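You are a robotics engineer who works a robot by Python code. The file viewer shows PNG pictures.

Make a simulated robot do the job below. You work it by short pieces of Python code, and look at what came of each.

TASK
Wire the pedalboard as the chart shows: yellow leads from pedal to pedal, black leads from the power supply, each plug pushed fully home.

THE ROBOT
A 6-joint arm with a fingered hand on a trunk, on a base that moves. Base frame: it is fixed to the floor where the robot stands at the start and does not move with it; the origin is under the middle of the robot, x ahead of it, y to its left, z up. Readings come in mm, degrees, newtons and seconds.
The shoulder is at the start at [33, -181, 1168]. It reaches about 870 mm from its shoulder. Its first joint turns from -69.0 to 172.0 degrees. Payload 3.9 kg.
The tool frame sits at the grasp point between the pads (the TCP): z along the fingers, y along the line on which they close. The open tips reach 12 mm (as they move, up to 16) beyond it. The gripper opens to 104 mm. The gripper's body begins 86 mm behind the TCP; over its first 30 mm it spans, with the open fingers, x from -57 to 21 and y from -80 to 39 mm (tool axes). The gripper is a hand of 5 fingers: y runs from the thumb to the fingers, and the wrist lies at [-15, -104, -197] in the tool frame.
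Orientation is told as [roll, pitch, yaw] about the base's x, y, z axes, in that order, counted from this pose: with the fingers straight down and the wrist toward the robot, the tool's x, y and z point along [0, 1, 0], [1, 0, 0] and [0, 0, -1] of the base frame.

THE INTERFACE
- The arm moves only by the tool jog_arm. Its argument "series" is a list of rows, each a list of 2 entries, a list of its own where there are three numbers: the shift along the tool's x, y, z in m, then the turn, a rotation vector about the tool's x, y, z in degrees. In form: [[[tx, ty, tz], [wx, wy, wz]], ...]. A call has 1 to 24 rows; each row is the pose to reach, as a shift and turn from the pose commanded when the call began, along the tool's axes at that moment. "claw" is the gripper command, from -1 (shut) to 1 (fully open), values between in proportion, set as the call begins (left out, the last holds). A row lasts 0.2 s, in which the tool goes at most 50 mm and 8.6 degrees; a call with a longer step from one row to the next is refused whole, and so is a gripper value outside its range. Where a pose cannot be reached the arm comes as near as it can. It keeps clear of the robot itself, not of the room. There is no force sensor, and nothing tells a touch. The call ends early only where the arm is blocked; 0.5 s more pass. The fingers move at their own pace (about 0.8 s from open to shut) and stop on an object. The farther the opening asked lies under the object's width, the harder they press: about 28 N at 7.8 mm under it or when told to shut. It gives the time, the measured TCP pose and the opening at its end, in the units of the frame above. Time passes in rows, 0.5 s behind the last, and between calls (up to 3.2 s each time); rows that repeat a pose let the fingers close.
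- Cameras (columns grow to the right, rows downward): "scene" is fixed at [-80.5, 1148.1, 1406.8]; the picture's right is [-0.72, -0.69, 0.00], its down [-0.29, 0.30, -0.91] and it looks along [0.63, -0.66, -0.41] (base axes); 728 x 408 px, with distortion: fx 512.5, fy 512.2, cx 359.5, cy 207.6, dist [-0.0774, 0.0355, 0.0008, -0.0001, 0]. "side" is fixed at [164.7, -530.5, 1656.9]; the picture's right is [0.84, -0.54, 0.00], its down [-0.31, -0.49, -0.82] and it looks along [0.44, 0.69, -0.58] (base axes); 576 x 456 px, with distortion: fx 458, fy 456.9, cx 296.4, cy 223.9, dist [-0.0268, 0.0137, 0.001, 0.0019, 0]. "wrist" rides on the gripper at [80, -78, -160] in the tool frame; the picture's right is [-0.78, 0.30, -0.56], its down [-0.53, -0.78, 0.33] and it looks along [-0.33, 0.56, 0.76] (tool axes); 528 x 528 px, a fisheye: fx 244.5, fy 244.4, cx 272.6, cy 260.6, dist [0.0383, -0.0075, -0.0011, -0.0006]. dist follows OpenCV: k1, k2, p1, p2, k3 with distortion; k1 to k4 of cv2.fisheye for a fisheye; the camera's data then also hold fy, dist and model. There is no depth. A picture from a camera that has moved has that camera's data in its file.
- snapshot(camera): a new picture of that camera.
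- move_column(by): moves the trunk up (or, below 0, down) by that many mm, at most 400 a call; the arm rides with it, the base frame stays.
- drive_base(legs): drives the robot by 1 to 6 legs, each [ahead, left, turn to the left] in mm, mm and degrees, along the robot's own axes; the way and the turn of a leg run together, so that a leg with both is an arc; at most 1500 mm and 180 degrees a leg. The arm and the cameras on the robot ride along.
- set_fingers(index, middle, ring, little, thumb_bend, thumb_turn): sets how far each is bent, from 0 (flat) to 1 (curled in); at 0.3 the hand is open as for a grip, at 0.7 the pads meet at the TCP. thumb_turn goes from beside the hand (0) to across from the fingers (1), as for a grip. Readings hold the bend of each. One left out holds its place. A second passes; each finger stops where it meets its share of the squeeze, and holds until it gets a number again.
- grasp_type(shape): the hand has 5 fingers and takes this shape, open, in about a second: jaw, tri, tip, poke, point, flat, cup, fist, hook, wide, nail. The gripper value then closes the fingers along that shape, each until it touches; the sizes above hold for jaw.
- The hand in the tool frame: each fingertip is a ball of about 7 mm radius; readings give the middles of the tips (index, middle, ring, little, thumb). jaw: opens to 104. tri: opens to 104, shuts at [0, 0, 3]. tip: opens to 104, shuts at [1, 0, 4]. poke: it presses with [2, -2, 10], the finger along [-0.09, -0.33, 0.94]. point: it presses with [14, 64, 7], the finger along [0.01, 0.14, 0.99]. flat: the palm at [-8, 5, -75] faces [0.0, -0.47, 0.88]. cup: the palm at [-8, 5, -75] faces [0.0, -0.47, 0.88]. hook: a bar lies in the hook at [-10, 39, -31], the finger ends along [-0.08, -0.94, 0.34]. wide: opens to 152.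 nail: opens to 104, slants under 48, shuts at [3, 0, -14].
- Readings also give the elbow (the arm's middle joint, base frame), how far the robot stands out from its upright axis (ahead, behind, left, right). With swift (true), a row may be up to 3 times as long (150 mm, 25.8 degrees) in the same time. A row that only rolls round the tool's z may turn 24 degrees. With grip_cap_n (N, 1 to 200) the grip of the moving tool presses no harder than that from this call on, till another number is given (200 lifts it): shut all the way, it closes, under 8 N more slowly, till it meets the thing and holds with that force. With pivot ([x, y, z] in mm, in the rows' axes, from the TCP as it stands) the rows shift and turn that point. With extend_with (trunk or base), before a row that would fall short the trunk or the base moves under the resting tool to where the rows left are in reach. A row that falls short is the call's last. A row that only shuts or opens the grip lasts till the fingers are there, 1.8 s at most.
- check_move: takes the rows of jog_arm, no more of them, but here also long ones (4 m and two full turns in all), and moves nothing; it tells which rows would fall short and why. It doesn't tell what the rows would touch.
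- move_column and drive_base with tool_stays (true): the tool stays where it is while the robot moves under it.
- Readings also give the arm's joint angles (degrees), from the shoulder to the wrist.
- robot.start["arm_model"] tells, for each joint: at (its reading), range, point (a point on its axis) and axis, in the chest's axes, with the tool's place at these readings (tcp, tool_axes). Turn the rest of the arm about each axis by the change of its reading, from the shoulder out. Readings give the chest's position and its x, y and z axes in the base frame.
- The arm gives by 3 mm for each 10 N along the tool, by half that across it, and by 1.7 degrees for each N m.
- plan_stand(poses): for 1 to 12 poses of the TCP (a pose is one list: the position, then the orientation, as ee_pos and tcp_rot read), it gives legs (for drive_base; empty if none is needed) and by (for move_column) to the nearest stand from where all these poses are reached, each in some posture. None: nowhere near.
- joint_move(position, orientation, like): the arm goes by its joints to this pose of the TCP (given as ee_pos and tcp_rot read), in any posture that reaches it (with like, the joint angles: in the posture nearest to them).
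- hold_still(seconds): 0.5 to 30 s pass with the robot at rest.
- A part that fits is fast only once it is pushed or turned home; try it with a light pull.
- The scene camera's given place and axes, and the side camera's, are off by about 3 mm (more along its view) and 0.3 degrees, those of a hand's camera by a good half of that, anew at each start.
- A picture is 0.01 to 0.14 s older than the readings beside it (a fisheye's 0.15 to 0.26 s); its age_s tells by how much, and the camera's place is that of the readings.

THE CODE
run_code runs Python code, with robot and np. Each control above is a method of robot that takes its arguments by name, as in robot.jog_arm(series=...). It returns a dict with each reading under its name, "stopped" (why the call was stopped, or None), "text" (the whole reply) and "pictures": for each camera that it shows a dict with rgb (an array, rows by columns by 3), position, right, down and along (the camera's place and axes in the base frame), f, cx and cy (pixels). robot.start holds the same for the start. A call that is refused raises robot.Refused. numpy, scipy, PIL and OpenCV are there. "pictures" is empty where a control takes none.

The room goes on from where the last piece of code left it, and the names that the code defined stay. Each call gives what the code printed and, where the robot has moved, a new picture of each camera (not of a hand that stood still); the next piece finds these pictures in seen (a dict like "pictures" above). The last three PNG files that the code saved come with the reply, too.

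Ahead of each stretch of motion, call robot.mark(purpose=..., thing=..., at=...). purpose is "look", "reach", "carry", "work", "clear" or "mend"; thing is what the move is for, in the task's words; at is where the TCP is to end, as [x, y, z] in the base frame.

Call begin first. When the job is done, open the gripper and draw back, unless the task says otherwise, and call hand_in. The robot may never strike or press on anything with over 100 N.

Request:
begin()

```text
The code runs in /workdir/runs/start0.
time: 0.0
ee_pos: [472.5, -317.2, 1067.7]
tcp_rot: [-0.1, -0.2, 0.9]
width: 103.7
shape: jaw
bend: [0.3, 0.3, 0.3, 0.3, 0.3, 0.97]
fingertips: [[5.7, 57.6, 2.9], [-11.5, 59.2, 5.2], [-28.2, 59.5, 0.7], [-43.8, 57.4, -19.0], [0.1, -59.1, 2.4]]
joint angles: [-8.5, 135.9, 0.0, 126.4, 80.1, -26.7, 63.9]
elbow: [117.9, -410.5, 1391.1]
trunk travel left (down, up): [-275.0, 182.0]
robot x, y, heading: [-1.1, 0.4, 0.3]
stands out: [549.0, 289.0, 284.0, 495.0]
chest position: [-27.5, -3.1, 1174.4]
chest axes: [[0.9976, 0.0002, -0.0697], [0.0, 1.0, 0.0032], [0.0697, -0.0032, 0.9976]]
at 0 s; pictures: scene, wrist, side
```

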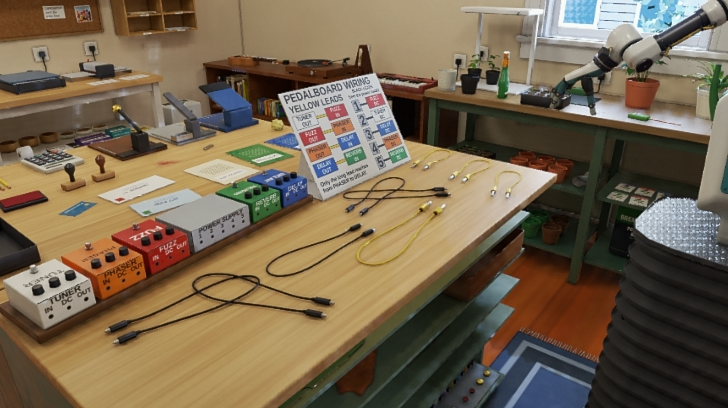

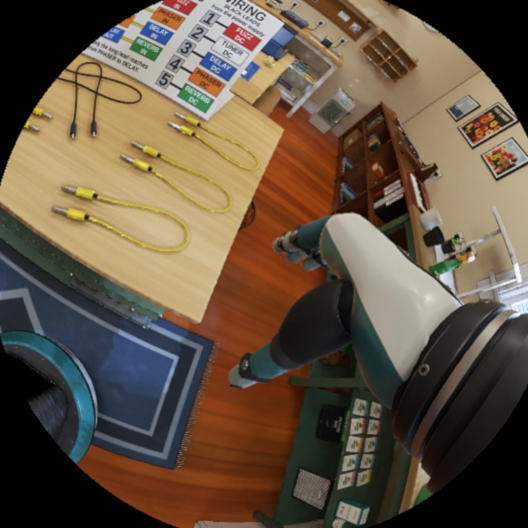

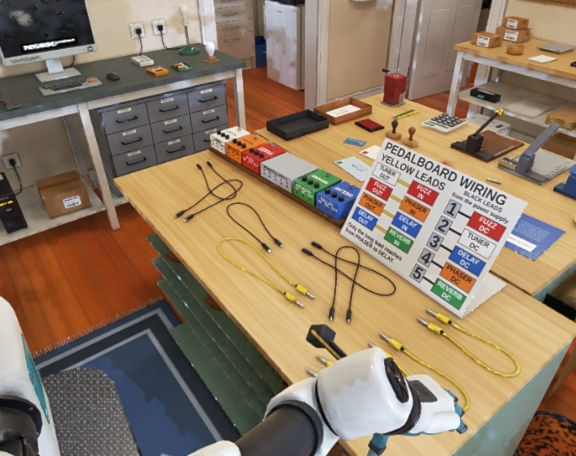

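```python
import numpy as np, cv2, json
from PIL import Image
print(robot.start.keys())
print(robot.start['text'])
print(robot.start['arm_model'])
for k,p in robot.start['pictures'].items():
    print(k,{a:b for a,b in p.items() if a!='rgb'})
def crop(p,box,s,name):
    im=Image.fromarray(p['rgb'] if isinstance(p,dict) else p).crop(box)
    im=im.resize((int(im.width*s),int(im.height*s)),Image.BICUBIC)
    im.save(name)
P0=robot.start['pictures']
crop(P0['scene'],(0,150,340,370),4,'a.png')
crop(P0['scene'],(260,60,560,280),4,'b.png')
crop(P0['side'],(160,110,540,420),3.5,'c.png')
```

```text
dict_keys(['stopped', 'text', 'time', 'ee_pos', 'tcp_rot', 'width', 'shape', 'bend', 'fingertips', 'joint angles', 'elbow', 'trunk travel left (down, up)', 'robot x, y, heading', 'stands out', 'chest position', 'chest axes', 'pictures', 'arm_model'])
time: 0.0
ee_pos: [472.5, -317.2, 1067.7]
tcp_rot: [-0.1, -0.2, 0.9]
width: 103.7
shape: jaw
bend: [0.3, 0.3, 0.3, 0.3, 0.3, 0.97]
fingertips: [[5.7, 57.6, 2.9], [-11.5, 59.2, 5.2], [-28.2, 59.5, 0.7], [-43.8, 57.4, -19.0], [0.1, -59.1, 2.4]]
joint angles: [-8.5, 135.9, 0.0, 126.4, 80.1, -26.7, 63.9]
elbow: [117.9, -410.5, 1391.1]
trunk travel left (down, up): [-275.0, 182.0]
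robot x, y, heading: [-1.1, 0.4, 0.3]
stands out: [549.0, 289.0, 284.0, 495.0]
chest position: [-27.5, -3.1, 1174.4]
chest axes: [[0.9976, 0.0002, -0.0697], [0.0, 1.0, 0.0032], [0.0697, -0.0032, 0.9976]]
{'at': [-8.55, 135.89, 0.0, 126.4, 80.08, -26.74, 63.87], 'range': [[-66.0, 170.0], [-23.0, 147.0], [0.0, 0.0], [2.0, 144.0], [-164.0, 164.0], [-115.0, 115.0], [-172.0, 172.0]], 'point': [[61.8, -107.8, -1.5], [61.8, -177.5, -1.3], [73.7, -246.4, 69.2], [130.8, -407.2, 228.8], [221.3, -384.0, 189.0], [412.8, -325.6, 110.4], [448.4, -325.3, 68.5]], 'axis': [[-0.0002, -1.0, 0.0032], [-0.986, 0.0008, 0.1669], [0.0, 0.0, 0.0], [0.1164, 0.7201, 0.684], [0.7226, 0.4111, -0.5558], [0.6913, -0.4265, 0.5833], [0.6465, 0.0046, -0.7629]], 'slides': [False, False, False, False, False, False, False], 'tcp': [528.2, -310.1, -80.6], 'tool_axes': [[-0.0147, 0.9999, -0.0065], [0.9982, 0.0151, 0.0572], [0.0573, -0.0056, -0.9983]]}
scene {'position': array([ -80.5, 1148.1, 1406.8]), 'right': array([-0.7239, -0.6899,  0.    ]), 'down': array([-0.286 ,  0.3001, -0.91  ]), 'along': array([ 0.6278, -0.6588, -0.4146]), 'f': 512.5, 'cx': 359.5, 'cy': 207.6, 'fy': 512.2, 'dist': array([-0.0774,  0.0355,  0.0008, -0.0001,  0.    ]), 'model': 'radial', 'age_s': 0.111}
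wrist {'position': array([ 394.1, -238.4, 1226.1]), 'right': array([ 0.3046, -0.7721,  0.5578]), 'down': array([-0.7673, -0.5458, -0.3365]), 'along': array([ 0.5643, -0.3255, -0.7587]), 'f': 244.5, 'cx': 272.6, 'cy': 260.6, 'fy': 244.4, 'dist': array([ 0.0383, -0.0075, -0.0011, -0.0006]), 'model': 'fisheye', 'age_s': 0.183}
side {'position': array([ 164.7, -530.5, 1656.9]), 'right': array([ 0.8441, -0.5362,  0.    ]), 'down': array([-0.3098, -0.4877, -0.8162]), 'along': array([ 0.4377,  0.6889, -0.5778]), 'f': 458.0, 'cx': 296.4, 'cy': 223.9, 'fy': 456.9, 'dist': array([-0.0268,  0.0137,  0.001 ,  0.0019,  0.    ]), 'model': 'radial', 'age_s': 0.102}
at 0 s; pictures: a.png, b.png, c.png
```

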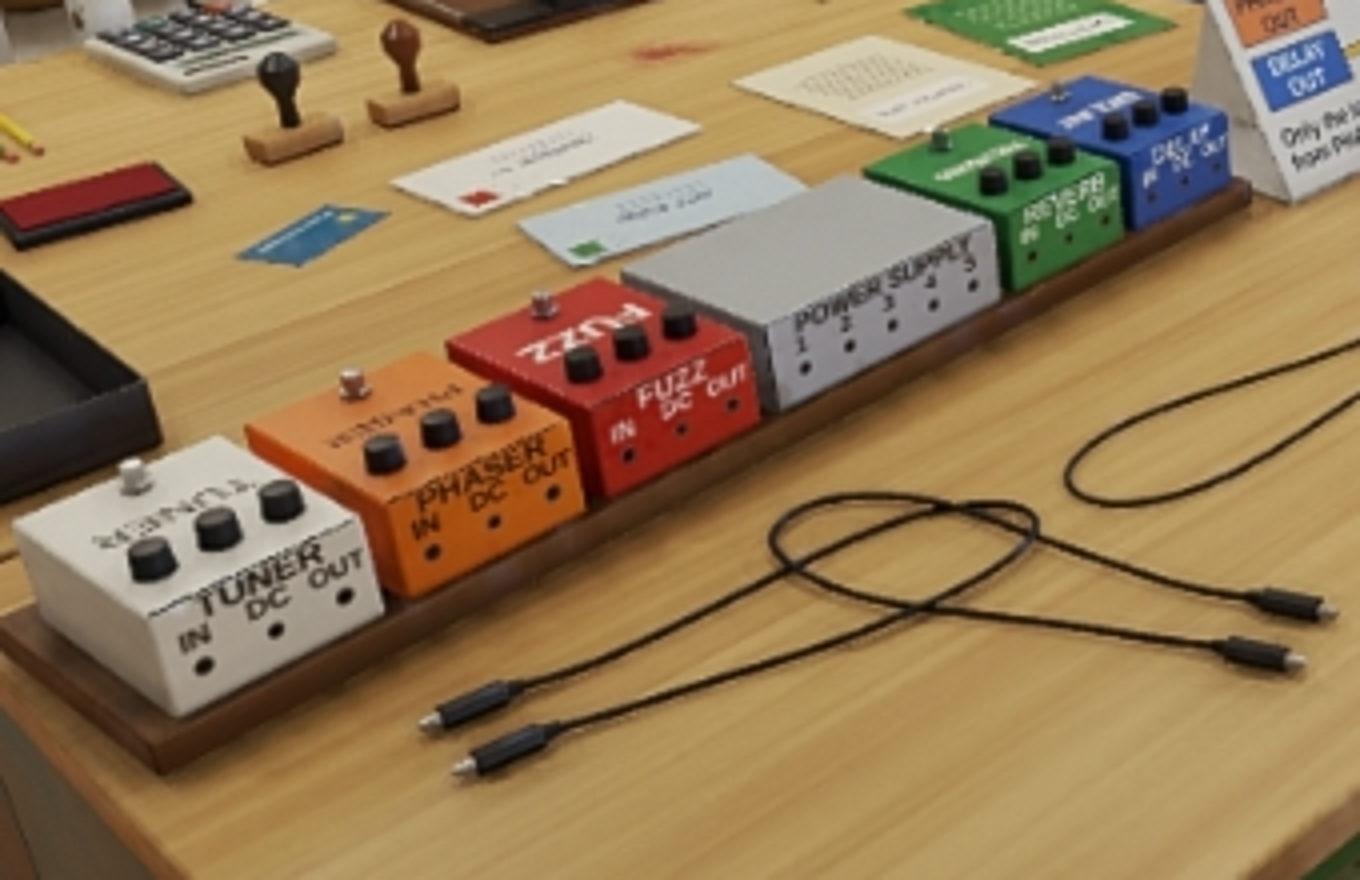

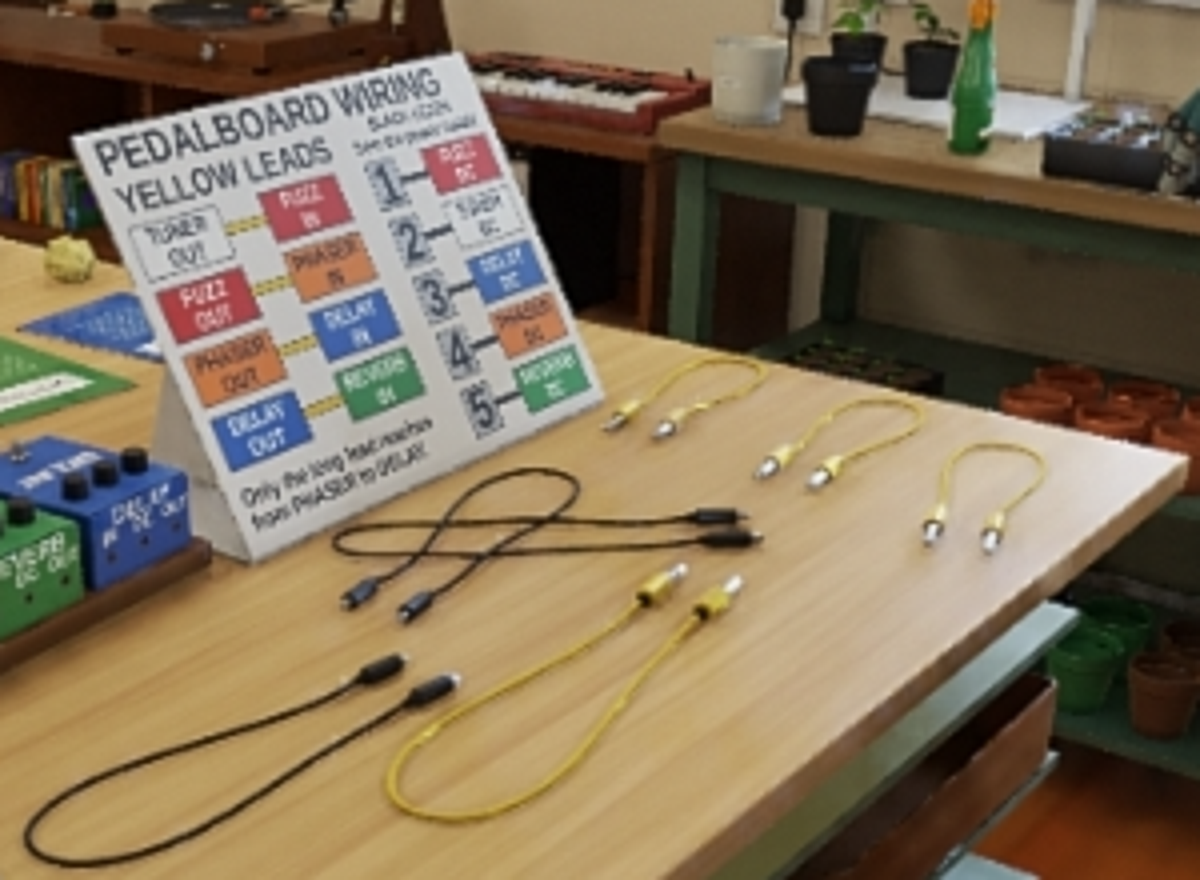

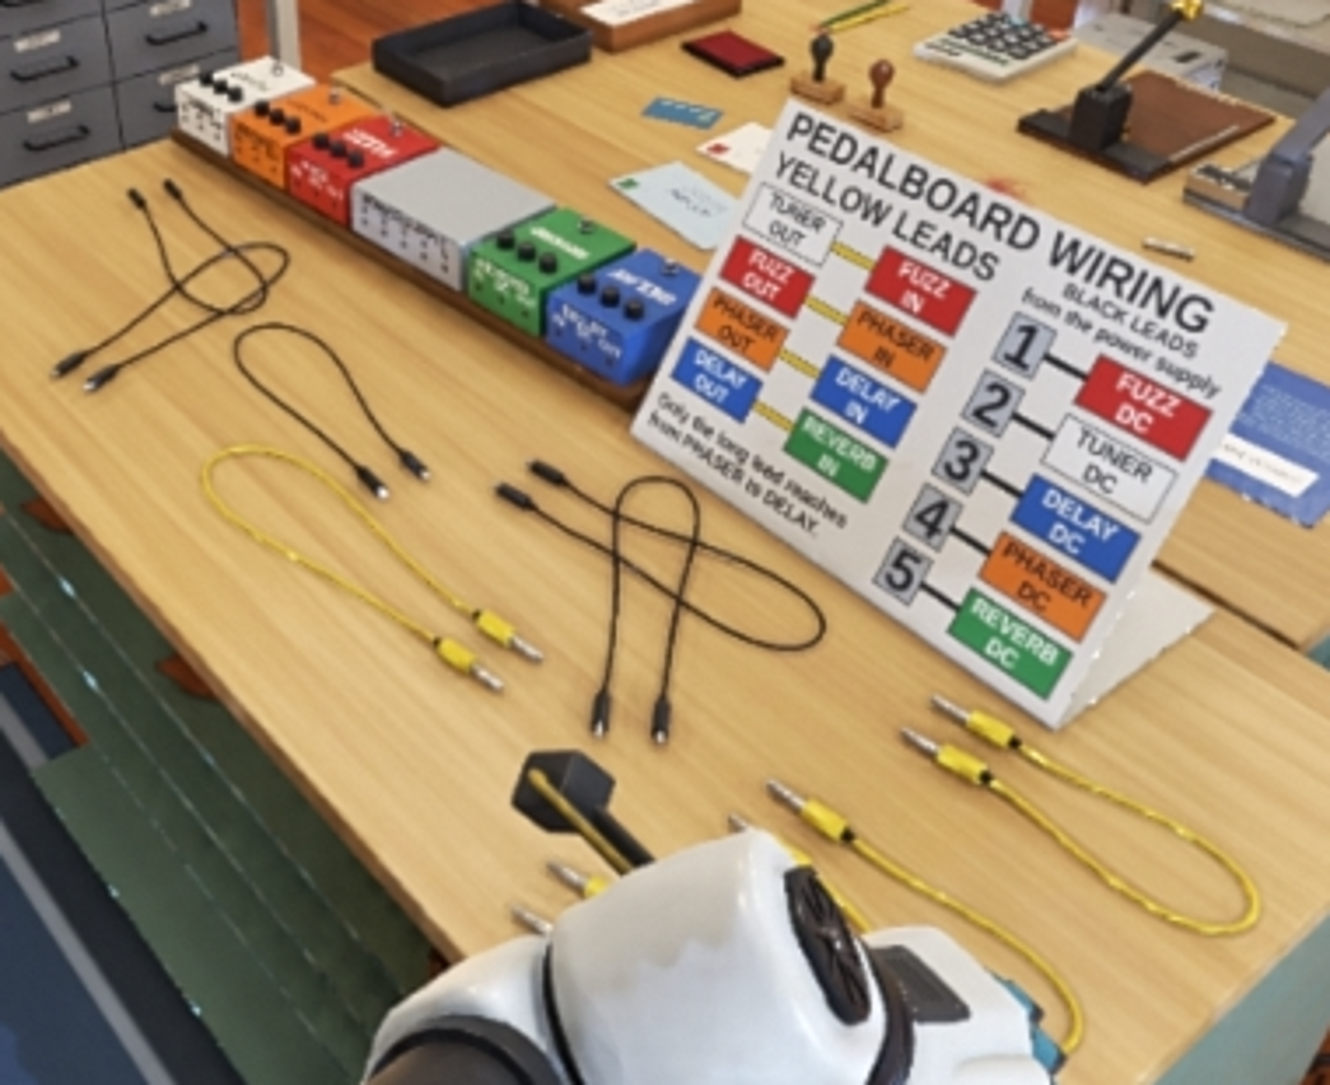

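```python
from scipy.spatial.transform import Rotation as Rot
from scipy.optimize import least_squares
def camR(p): return np.array([p['right'],p['down'],p['along']])
def proj(p,X):
    X=np.atleast_2d(np.array(X,float)); c=(X-p['position'])@camR(p).T
    d=p['dist']
    if p['model']=='fisheye':
        r=np.hypot(c[:,0],c[:,1]); th=np.arctan2(r,c[:,2])
        td=th*(1+d[0]*th**2+d[1]*th**4+d[2]*th**6+d[3]*th**8)
        x=c[:,0]/np.maximum(r,1e-9)*td; y=c[:,1]/np.maximum(r,1e-9)*td
    else:
        a=c[:,0]/c[:,2]; b=c[:,1]/c[:,2]; r2=a*a+b*b
        k=1+d[0]*r2+d[1]*r2**2+d[4]*r2**3
        x=a*k+2*d[2]*a*b+d[3]*(r2+2*a*a); y=b*k+d[2]*(r2+2*b*b)+2*d[3]*a*b
    return np.stack([p['f']*x+p['cx'],p['fy']*y+p['cy']],1)
def ray(p,uv):
    K=np.array([[p['f'],0,p['cx']],[0,p['fy'],p['cy']],[0,0,1.]])
    if p['model']=='fisheye':
        x=(uv[0]-p['cx'])/p['f']; y=(uv[1]-p['cy'])/p['fy']; td=np.hypot(x,y); d=p['dist']; th=td
        for _ in range(30):
            th=td/(1+d[0]*th**2+d[1]*th**4+d[2]*th**6+d[3]*th**8)
        v=np.array([x/td*np.sin(th),y/td*np.sin(th),np.cos(th)])
    else:
        q=cv2.undistortPoints(np.array([[uv]],float),K,np.array(p['dist'],float))[0,0]
        v=np.array([q[0],q[1],1.]); v/=np.linalg.norm(v)
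    return camR(p).T@v
def tri(obs):
    A=np.zeros((3,3)); b=np.zeros(3)
    for p,uv in obs:
        d=ray(p,uv); M=np.eye(3)-np.outer(d,d); A+=M; b+=M@p['position']
    X=np.linalg.solve(A,b)
    return X,[np.round(proj(p,X)[0]-uv,2) for p,uv in obs]
def onz(p,uv,z):
    d=ray(p,uv); return p['position']+d*(z-p['position'][2])/d[2]
def avg(cam,n=8):
    ps=[robot.snapshot(camera=cam)['pictures'][cam] for _ in range(n)]
    p=dict(ps[-1]); p['f32']=np.mean([q['rgb'].astype(np.float32) for q in ps],0); p['rgb']=np.clip(p['f32']+.5,0,255).astype(np.uint8)
    p['sd']=np.std([q['rgb'].astype(np.float32) for q in ps],0).mean()
    return p
S0=avg('scene');D0=avg('side');W0=avg('wrist')
print(S0['sd'],D0['sd'],W0['sd'])
def uvc(x,y,box,s): return np.array([box[0]+(x+.5)/s-.5,box[1]+(y+.5)/s-.5])
bs=(260,60,560,280); bd=(160,110,540,420); ba=(0,150,340,370)
pairs={'chartTL':((73,135),(790,97)),'chartTR':((459,52),(1288,322)),'chartBL':((250,563),(630,434)),'chartBR':((606,399),(1058,729)),
'ytip1':((683,568),(541,658)),'ytip2':((740,580),(502,688)),'btip1':((408,658),(427,476)),'btip2':((459,678),(386,496)),
'y3':((606,430),(936,700)),'y4':((656,438),(905,733)),'b3':((747,516),(660,742)),'b4':((763,538),(599,736))}
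for k,(a,b) in pairs.items():
    print(k,tri([(S0,uvc(*a,bs,4)),(D0,uvc(*b,bd,3.5))]))
```

```text
0.6900594 0.7308234 2.4232023
chartTL (array([ 999.2690666 ,  324.78073673, 1124.22847212]), [array([0.24, 0.52]), array([ 0.18, -0.49])])
chartTR (array([1037.0461853 ,  -93.36729366, 1123.52063933]), [array([-0.09, -0.14]), array([-0.04,  0.3 ])])
chartBL (array([851.56447196, 313.06867929, 858.41743649]), [array([0.29, 0.41]), array([ 0.24, -0.37])])
chartBR (array([ 888.1992689 , -110.50902558,  860.65460203]), [array([-0.25, -0.26]), array([-0.17,  0.5 ])])
ytip1 (array([634.42976765, 128.16970594, 863.37260221]), [array([-0.12, -0.11]), array([-0.05,  0.2 ])])
ytip2 (array([595.70104429, 118.48956417, 863.47630404]), [array([-0.1 , -0.08]), array([-0.02,  0.16])])
btip1 (array([674.23579382, 348.92014866, 862.67584049]), [array([-0.03, -0.04]), array([0.02, 0.08])])
btip2 (array([635.0544009 , 346.16106867, 861.45346589]), [array([0.14, 0.16]), array([ 0.13, -0.11])])
y3 (array([838.42792059, -48.14079996, 862.23074876]), [array([-0.13, -0.11]), array([-0.05,  0.25])])
y4 (array([798.3873033 , -59.16624768, 862.95611468]), [array([-0.15, -0.13]), array([-0.07,  0.29])])
b3 (array([657.12579447,  22.26644288, 862.3886853 ]), [array([-0.12, -0.09]), array([-0.04,  0.21])])
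b4 (array([626.14872068,  47.91680458, 862.6369885 ]), [array([-0.13, -0.1 ]), array([-0.05,  0.21])])
at 0 s; pictures: none, as the robot has not moved
```

```python
def sample(p,X):
    sh=X.shape[:2]; uv=proj(p,X.reshape(-1,3)).astype(np.float32)
    src=p.get('f32',p['rgb'].astype(np.float32))
    out=cv2.remap(src,uv[:,0].reshape(sh),uv[:,1].reshape(sh),cv2.INTER_CUBIC)
    return np.clip(out,0,255).astype(np.uint8)
def top(p,x0,x1,y0,y1,z,s,name=None,grid=50):
    # picture: right = -y, up = +x
    ys=y1-(np.arange(int((y1-y0)*s))+.5)/s; xs=x1-(np.arange(int((x1-x0)*s))+.5)/s
    X=np.stack([xs[:,None]+0*ys[None],ys[None]+0*xs[:,None],np.full((len(xs),len(ys)),z)],2)
    im=np.ascontiguousarray(sample(p,X))
    if grid:
        for y in np.arange(np.ceil(y0/grid)*grid,y1,grid):
            u=int((y1-y)*s); cv2.putText(im,str(int(y)),(u+2,12),0,.4,(0,0,255),1)
            for x in np.arange(np.ceil(x0/grid)*grid,x1,grid):
                v=int((x1-x)*s); cv2.drawMarker(im,(u,v),(0,0,255),cv2.MARKER_CROSS,7,1)
        for x in np.arange(np.ceil(x0/grid)*grid,x1,grid):
            cv2.putText(im,str(int(x)),(2,int((x1-x)*s)-2),0,.4,(0,0,255),1)
    if name: Image.fromarray(im).save(name)
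    return im
top(S0,350,1050,-400,1200,861,1.0,'a.png');top(D0,350,1050,-400,1200,861,1.0,'b.png');
crop(D0,(200,115,380,235),8,'c.png')
```

```text
at 0 s; pictures: a.png, b.png, c.png
```

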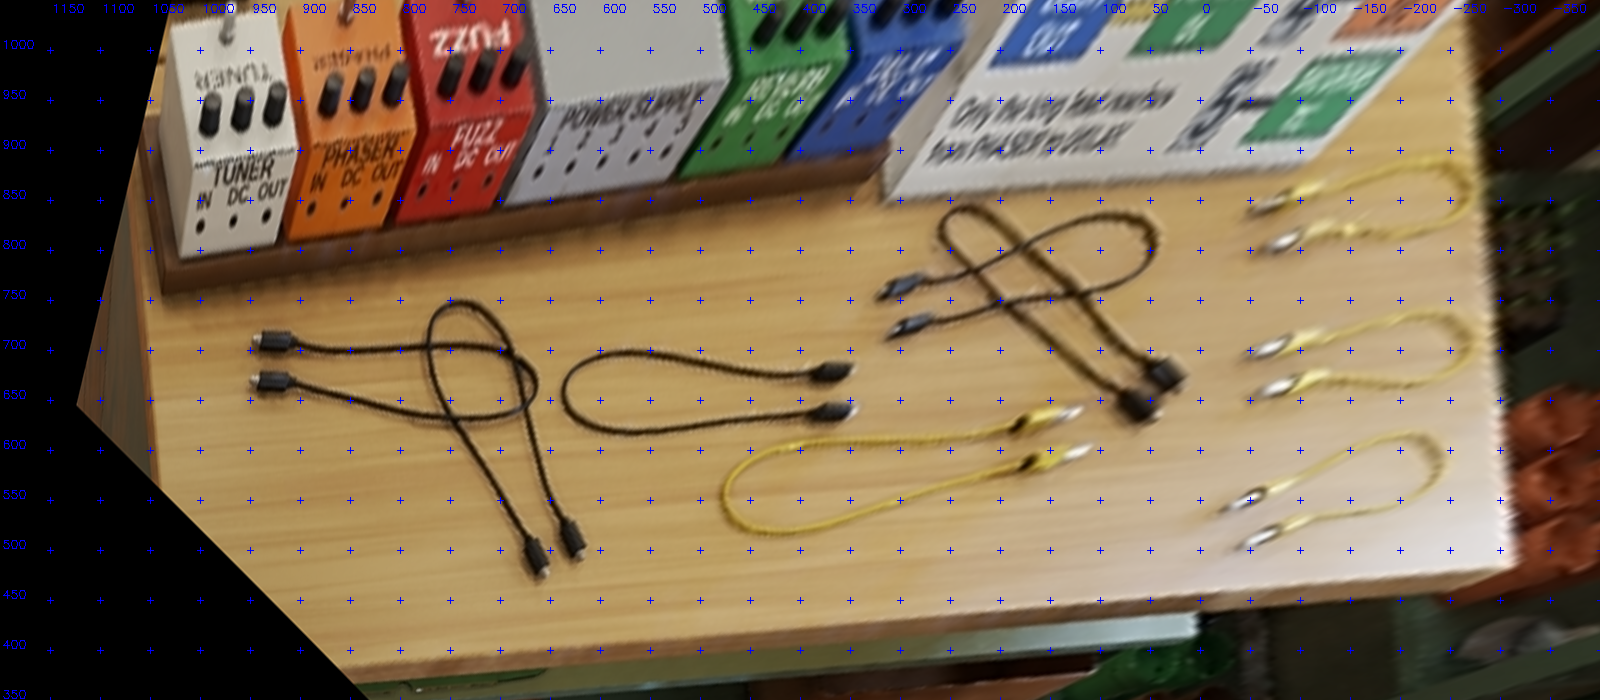

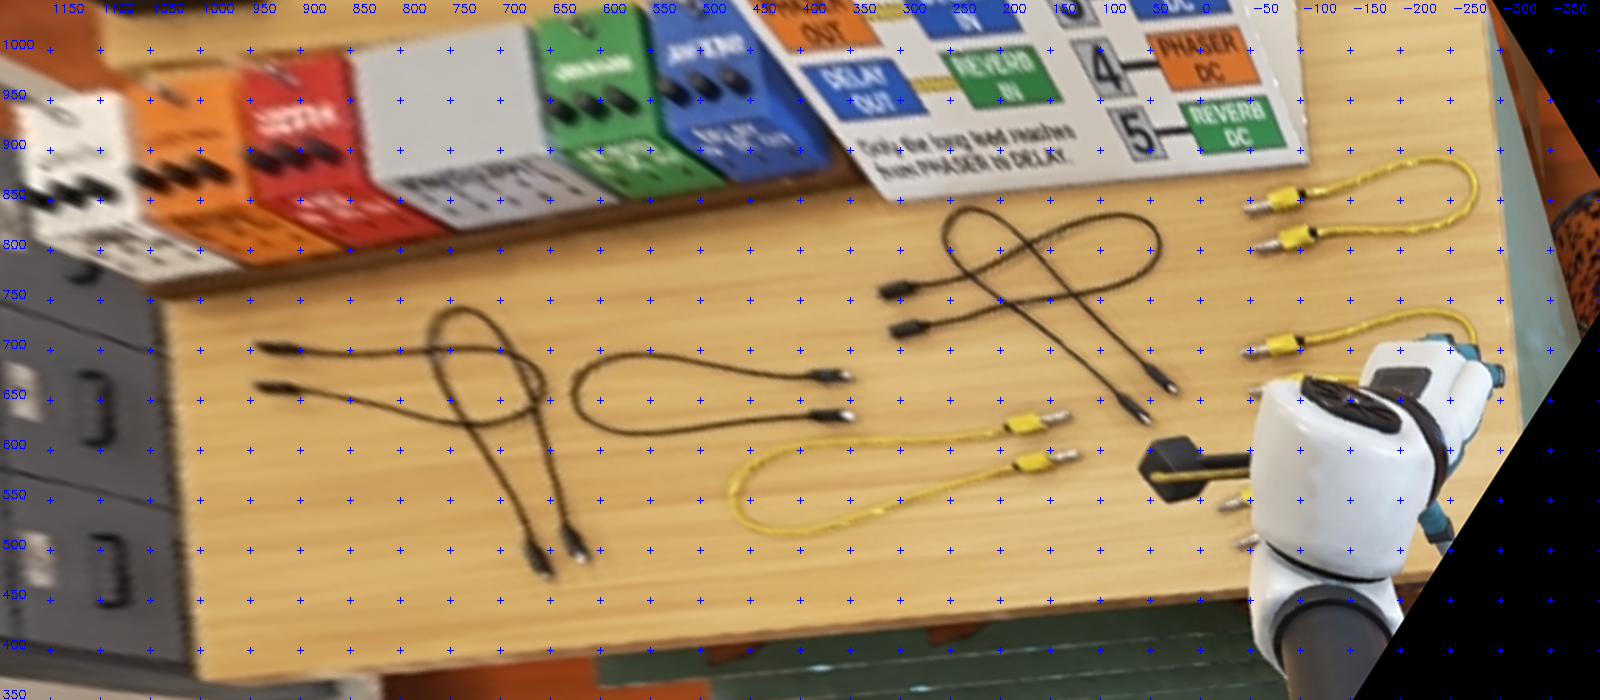

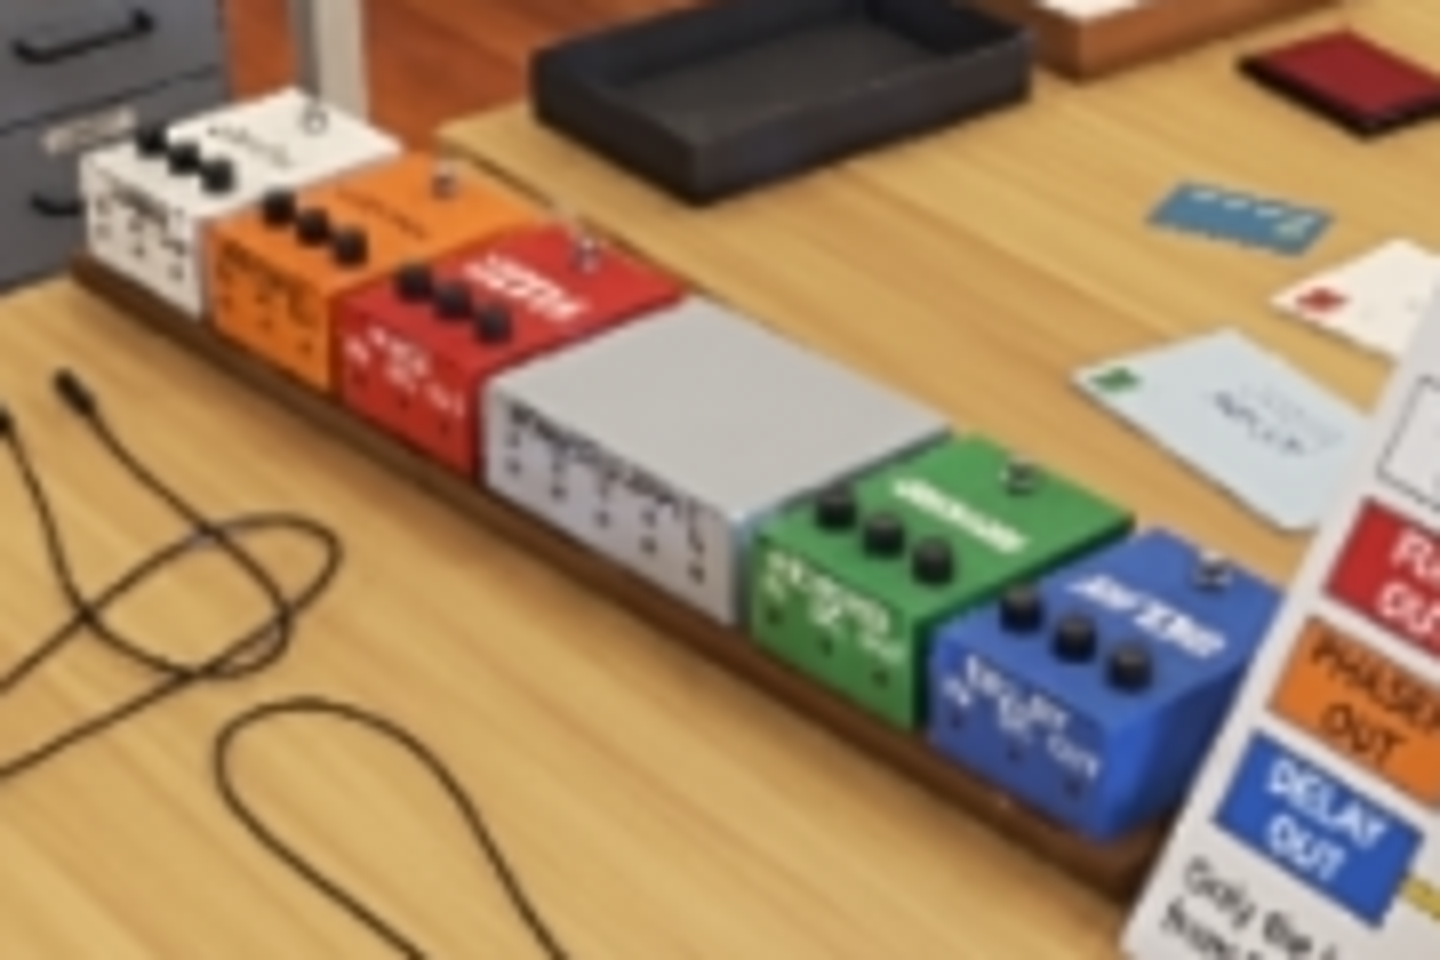

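```python
names=['T_in','T_dc','T_out','P_in','P_dc','P_out','F_in','F_dc','F_out','S1','S2','S3','S4','S5','R_in','R_dc','R_out','D_in','D_dc','D_out']
sa=[(204,665),(276,630),(344,596),(432,552),(494,522),(553,493),(628,455),(681,430),(732,405),(805,368),(850,346),(892,325),(933,305),(973,286),(1032,256),(1069,238),(1104,221),(1152,197),(1185,181),(1218,165)]
sd=[(105,233),(140,253),(176,273),(229,303),(266,325),(305,347),(360,379),(402,403),(445,428),(514,467),(558,492),(603,519),(649,546),(696,573),(774,617),(825,647),(879,678),(957,723),(1015,756),(1074,790)]
def blob(p,uv,r=2.6):
    g=p['f32'].max(2) ; uv=np.array(uv,float)
    x0,y0=np.round(uv).astype(int); xs,ys=np.meshgrid(np.arange(x0-4,x0+5),np.arange(y0-4,y0+5)); v=g[ys,xs]
    m=np.hypot(xs-uv[0],ys-uv[1])<=r
    def f(a): return (a[0]-a[1]*np.exp(-((xs-a[2])**2+(ys-a[3])**2)/2/a[4]**2)-v)[m]
    s=least_squares(f,[v[m].max(),np.ptp(v[m]),uv[0],uv[1],1.0],bounds=([0,0,uv[0]-1.2,uv[1]-1.2,.4],[400,600,uv[0]+1.2,uv[1]+1.2,2.5]))
    return s.x[2:4]
SO={};SX={}
for n,a,b in zip(names,sa,sd):
    ua=blob(S0,uvc(*a,ba,4),3); ub=blob(D0,uvc(*b,(200,115),8),2.2); SO[n]=(ua,ub)
    X,e=tri([(S0,ua),(D0,ub)]); SX[n]=X; print(n,X.round(1),e)
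A=np.array(list(SX.values())); c=A.mean(0); u=np.linalg.svd(A-c)[2][0]; u*=np.sign(u[1]); print(c,u,np.degrees(np.arctan2(-u[0],u[1])))
print(np.diff((A-c)@u).round(1))
```

```text
T_in [ 758.1 1009.2  896.2] [array([1.37, 1.78]), array([ 0.33, -0.89])]
T_dc [764.9 978.5 896.2] [array([0.97, 1.26]), array([ 0.26, -0.65])]
T_out [770.4 947.5 895.8] [array([0.95, 1.26]), array([ 0.27, -0.67])]
P_in [774.4 906.2 896.6] [array([1.16, 1.57]), array([ 0.34, -0.87])]
P_dc [781.7 874.9 896.2] [array([0.87, 1.17]), array([ 0.28, -0.67])]
P_out [786.7 844.1 896. ] [array([0.87, 1.19]), array([ 0.29, -0.7 ])]
F_in [791.6 802.8 896.2] [array([1.07, 1.47]), array([ 0.37, -0.9 ])]
F_dc [798.3 771.8 896.5] [array([0.69, 0.95]), array([ 0.26, -0.59])]
F_out [803.1 741.  896.2] [array([0.73, 1.01]), array([ 0.29, -0.65])]
S1 [811.4 694.2 896.3] [array([0.62, 0.86]), array([ 0.27, -0.58])]
S2 [815.9 664.6 896.8] [array([0.52, 0.73]), array([ 0.24, -0.5 ])]
S3 [820.7 634.8 896.5] [array([0.56, 0.79]), array([ 0.27, -0.56])]
S4 [825.4 605.  896.5] [array([0.57, 0.8 ]), array([ 0.28, -0.59])]
S5 [830.4 575.2 896.5] [array([0.51, 0.73]), array([ 0.27, -0.54])]
R_in [837.7 528.7 896.9] [array([0.46, 0.66]), array([ 0.26, -0.51])]
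R_dc [842.  498.5 897. ] [array([0.51, 0.73]), array([ 0.29, -0.59])]
R_out [847.5 467.  897. ] [array([0.42, 0.61]), array([ 0.26, -0.5 ])]
D_in [854.2 426.1 897.3] [array([0.37, 0.53]), array([ 0.24, -0.45])]
D_dc [859.9 394.7 897.2] [array([0.29, 0.43]), array([ 0.21, -0.37])]
D_out [864.5 364.2 897.4] [array([0.22, 0.33]), array([ 0.17, -0.27])]
[811.94111595 686.45086289 896.56695604] [-0.16128307  0.98690637 -0.00189202] 9.281394741124492
[-31.4 -31.5 -41.4 -32.  -31.2 -41.6 -31.6 -31.2 -47.5 -29.9 -30.3 -30.2
 -30.1 -47.1 -30.5 -32.  -41.5 -31.9 -30.9]
at 0 s; pictures: none, as the robot has not moved
```

```python
import time
S0=avg('scene',12);D0=avg('side',12);W0=avg('wrist',12)
crop(W0,(0,20,280,280),4.5,'a.png')
a=top(S0,450,800,590,990,861,2,None);b=top(D0,590,940,-50,350,861,2,None)
Image.fromarray(np.hstack([a,b])).save('b.png')
crop(W0,(200,170,500,440),4,'c.png')
R0=np.array([[0,1,0],[1,0,0],[0,0,-1.]]).T
def Rof(rpy): return Rot.from_euler('xyz',rpy,degrees=True).as_matrix()@R0
def rpyof(R): return Rot.from_matrix(R@R0.T).as_euler('xyz',degrees=True)
Rt=Rof(robot.start['tcp_rot']); print(Rt.T@(W0['position']-robot.start['ee_pos']), camR(W0)@Rt)
for yaw in (99,-81):
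  for s in ('T_dc','S3','D_out'):
    X=SX[s]-np.array([25,4,0])
    r=robot.plan_stand(poses=[list(X)+[0,0,yaw]]); print(yaw,s,r['text'])
```

```text
[  79.74468207  -76.59920216 -158.80777031] [[-0.77775977  0.29438011 -0.55541921]
 [-0.53309706 -0.77694827  0.33472092]
 [-0.33299539  0.55646589  0.76122941]]
99 T_dc legs: [[150.0, 600.0, 0.0], [0.0, 0.0, 60.0]]
by: -200.0
99 S3 legs: [[150.0, 375.0, 0.0], [0.0, 0.0, 60.0]]
by: -200.0
99 D_out legs: [[150.0, 225.0, 0.0], [0.0, 0.0, 60.0]]
by: -100.0
-81 T_dc legs: [[150.0, 1200.0, 0.0]]
by: 0.0
-81 S3 legs: [[150.0, 525.0, 0.0], [0.0, 0.0, 60.0]]
by: 0.0
-81 D_out legs: [[150.0, 300.0, 0.0], [0.0, 0.0, 60.0]]
by: -100.0
at 0 s; pictures: scene, wrist, side, a.png, b.png, c.png
```

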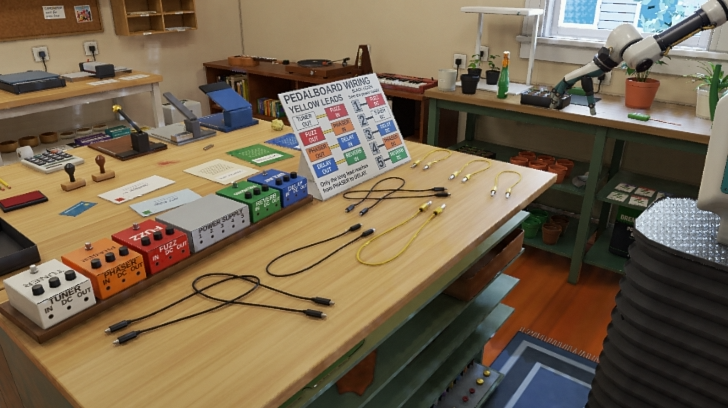

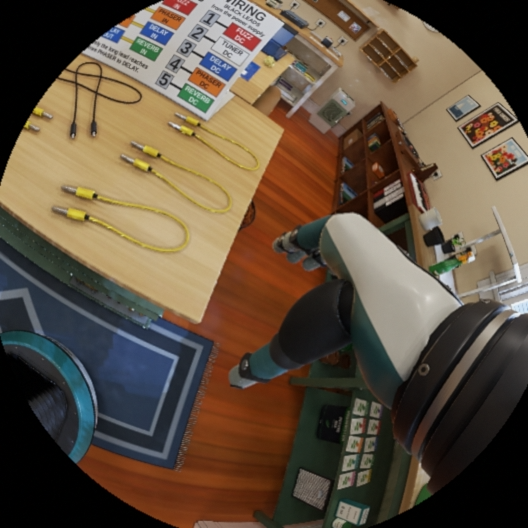

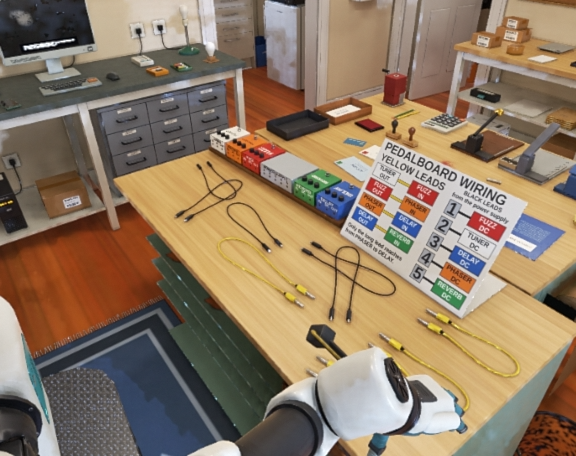

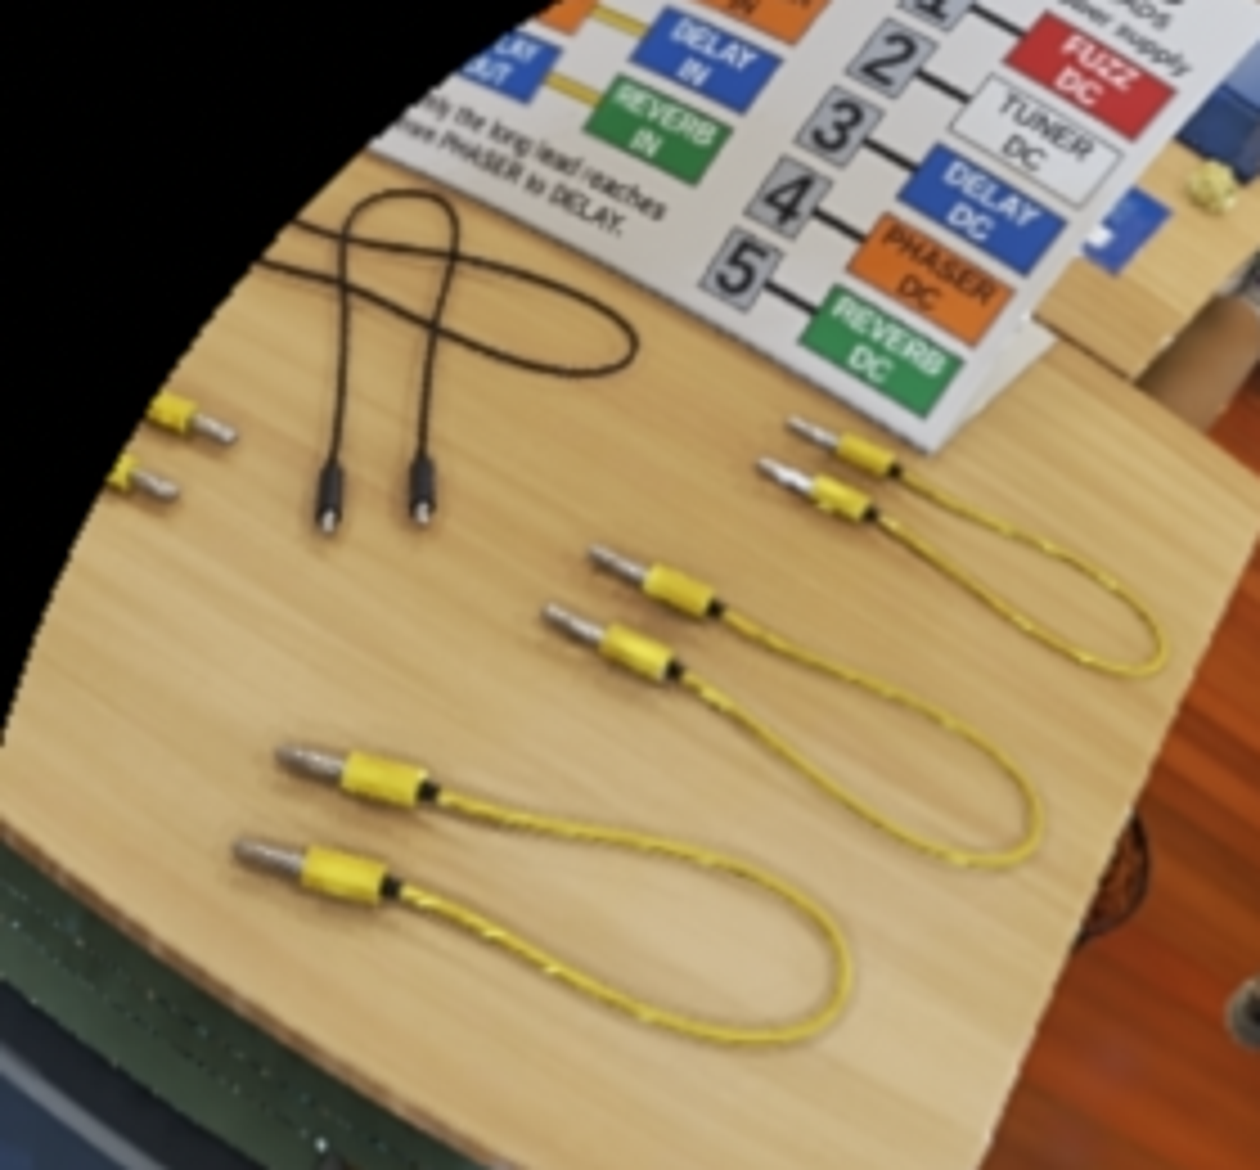

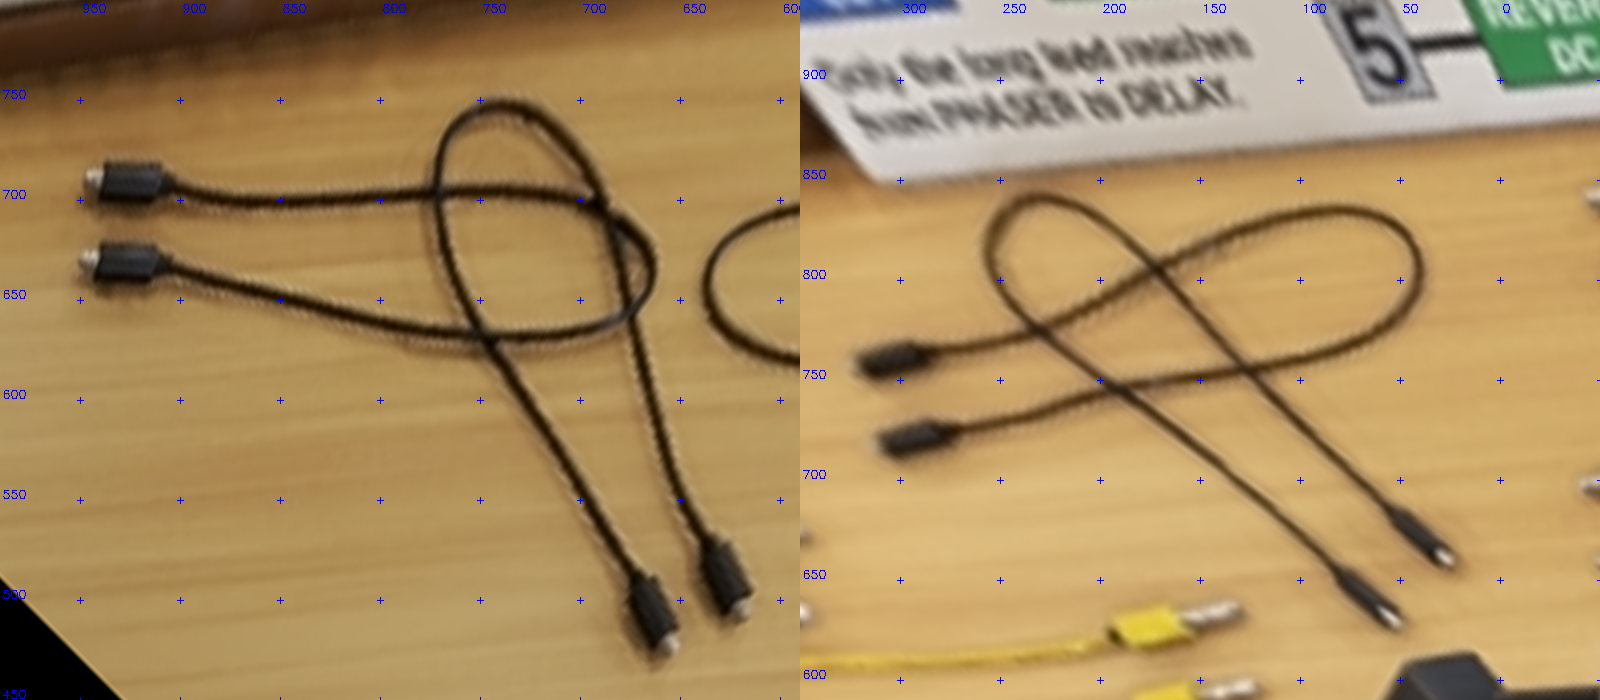

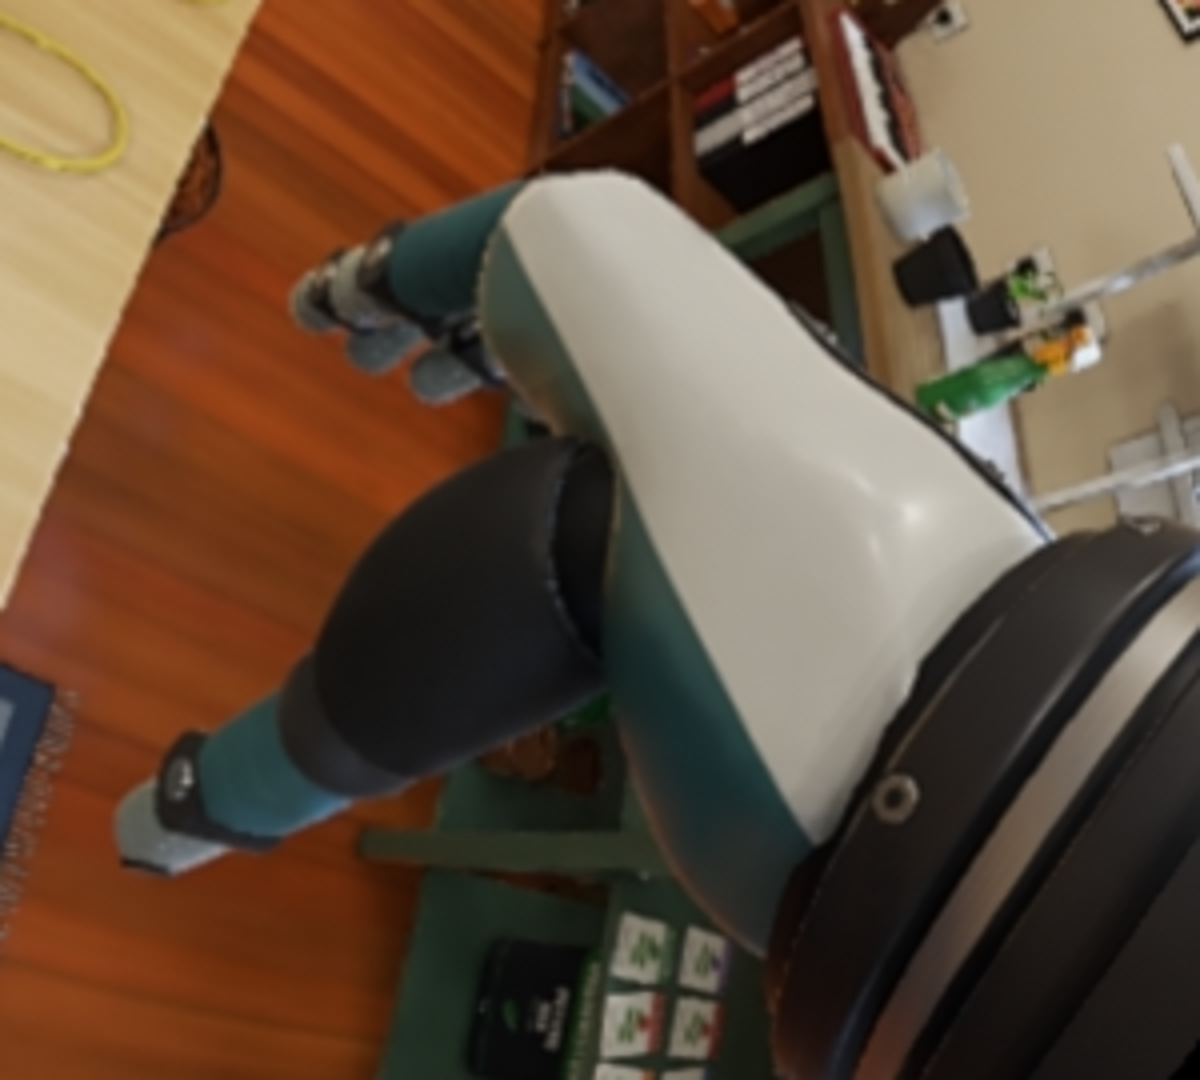

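```python
AM=robot.start['arm_model']
Qa=np.array(AM['at']);PT=np.array(AM['point']);AX=np.array(AM['axis']);RG=np.array(AM['range'])
TC0=np.array(AM['tcp']);TR0=np.array(AM['tool_axes']).T
u_,_,v_=np.linalg.svd(TR0);TR0=u_@v_
def rotm(a,deg):
    a=a/np.linalg.norm(a); t=np.radians(deg); K=np.array([[0,-a[2],a[1]],[a[2],0,-a[0]],[-a[1],a[0],0]])
    return np.eye(3)+np.sin(t)*K+(1-np.cos(t))*K@K
JI=[0,1,3,4,5,6]
def fk(q,full=False):
    R=np.eye(3);t=np.zeros(3);pts={};axs={}
    for i in JI:
        pts[i]=R@PT[i]+t; axs[i]=R@AX[i]
        Ri=rotm(AX[i],q[i]-Qa[i]); t=t+R@(PT[i]-Ri@PT[i]); R=R@Ri
    if full: return R@TC0+t,R@TR0,pts,axs
    return R@TC0+t,R@TR0
def ik1(p,R,q0,it=40):
    q=np.array(q0,float)
    for _ in range(it):
        pp,RR,pts,axs=fk(q,True)
        e=np.r_[p-pp,200*Rot.from_matrix(R@RR.T).as_rotvec()]
        if np.linalg.norm(e)<.05: break
        J=np.array([np.r_[np.cross(axs[i],pp-pts[i]),200*axs[i]] for i in JI]).T
        dq=np.linalg.solve(J.T@J+25*np.eye(6),J.T@e); m=np.abs(dq).max()
        if m>.4: dq*=.4/m
        q[JI]+=np.degrees(dq)
    return q,np.linalg.norm(e)
def margin(q): return min(min(q[i]-RG[i,0],RG[i,1]-q[i]) for i in JI)
CH0=np.array(robot.start['chest position'])-np.array([-1.1,.4,0]);CR0=np.array(robot.start['chest axes']).T
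def chest(bx,by,hd,dz=0):
    Rz=rotm(np.array([0,0,1.]),hd); return np.array([bx,by,dz])+Rz@CH0,Rz@CR0
def ikall(p,R,ch):
    cp,cR=ch; pl=cR.T@(p-cp); Rl=cR.T@R; out=[]
    for s in ([0,120,0,90],[30,20,0,70],[120,120,0,60],[-30,70,0,60]):
        for w in ([80,-40,60],[-80,40,-60],[80,60,-90],[-80,-60,90],[0,60,0],[0,-60,0]):
            q,e=ik1(pl,Rl,s+w,60)
            if e<.5:
                q=(q+180)%360-180
                for qq in (q,np.r_[q[:4],(q[4]+360)%360-180,-q[5],(q[6]+360)%360-180]):
                    qq,e=ik1(pl,Rl,qq,20)
                    if e<.5 and margin(qq)>0 and not any(np.abs(qq-o).max()<2 for o in out): out.append(qq)
    return out
def Rp(az,t=0):
    # tool pose with the plug (horizontal, azimuth az) along tool +x, fingers leaned forward by t
    f=np.array([np.cos(np.radians(az)),np.sin(np.radians(az)),0]);u=np.array([0,0,1.]);t=np.radians(t)
    x=f*np.cos(t)+u*np.sin(t); z=f*np.sin(t)-u*np.cos(t); return np.array([x,np.cross(z,x),z]).T
np.set_printoptions(suppress=True,precision=2,linewidth=170)
for hd,bx,by,dz in ((0,110,750,100),(45,110,750,100),(75,110,700,0),(90,110,600,0),(90,110,600,100)):
    ch=chest(bx,by,hd,dz)
    for s in ('T_dc','S3','D_out'):
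        print(hd,dz,s,[q.round(0) for q in ikall(SX[s]-np.array([15,2,0]),Rp(9.2,20),ch)])
a=top(W0,480,600,-130,0,864,8,'a.png',grid=10)
a=top(W0,600,720,-10,110,862,8,'b.png',grid=10)
```

```text
0 100 T_dc []
0 100 S3 [array([ 56., -19.,   0.,  32., -53., -75., 111.]), array([ 53., -11.,   0.,  54., 136.,  83., -88.])]
0 100 D_out []
45 100 T_dc [array([  54.,   -7.,    0.,   40.,  -44., -100.,  135.]), array([ 52.,   3.,   0.,  60., 139., 109., -62.])]
45 100 S3 [array([ -56.,  127.,    0.,  103.,   65.,  -58., -170.]), array([-59., 134.,   0.,  78., -92.,  50., -17.]), array([  14.,   37.,    0.,   90.,   -5., -104.,  123.])]
45 100 D_out []
75 0 T_dc [array([-53., 140.,   0.,  68., -65.,  74., -17.])]
75 0 S3 []
75 0 D_out []
90 0 T_dc [array([-56., 130.,   0.,  53., -64.,  81., -21.])]
90 0 S3 []
90 0 D_out []
90 100 T_dc [array([  38.,   36.,    0.,   53.,   -6., -114.,  149.])]
90 100 S3 []
90 100 D_out []
at 0 s; pictures: a.png, b.png
```

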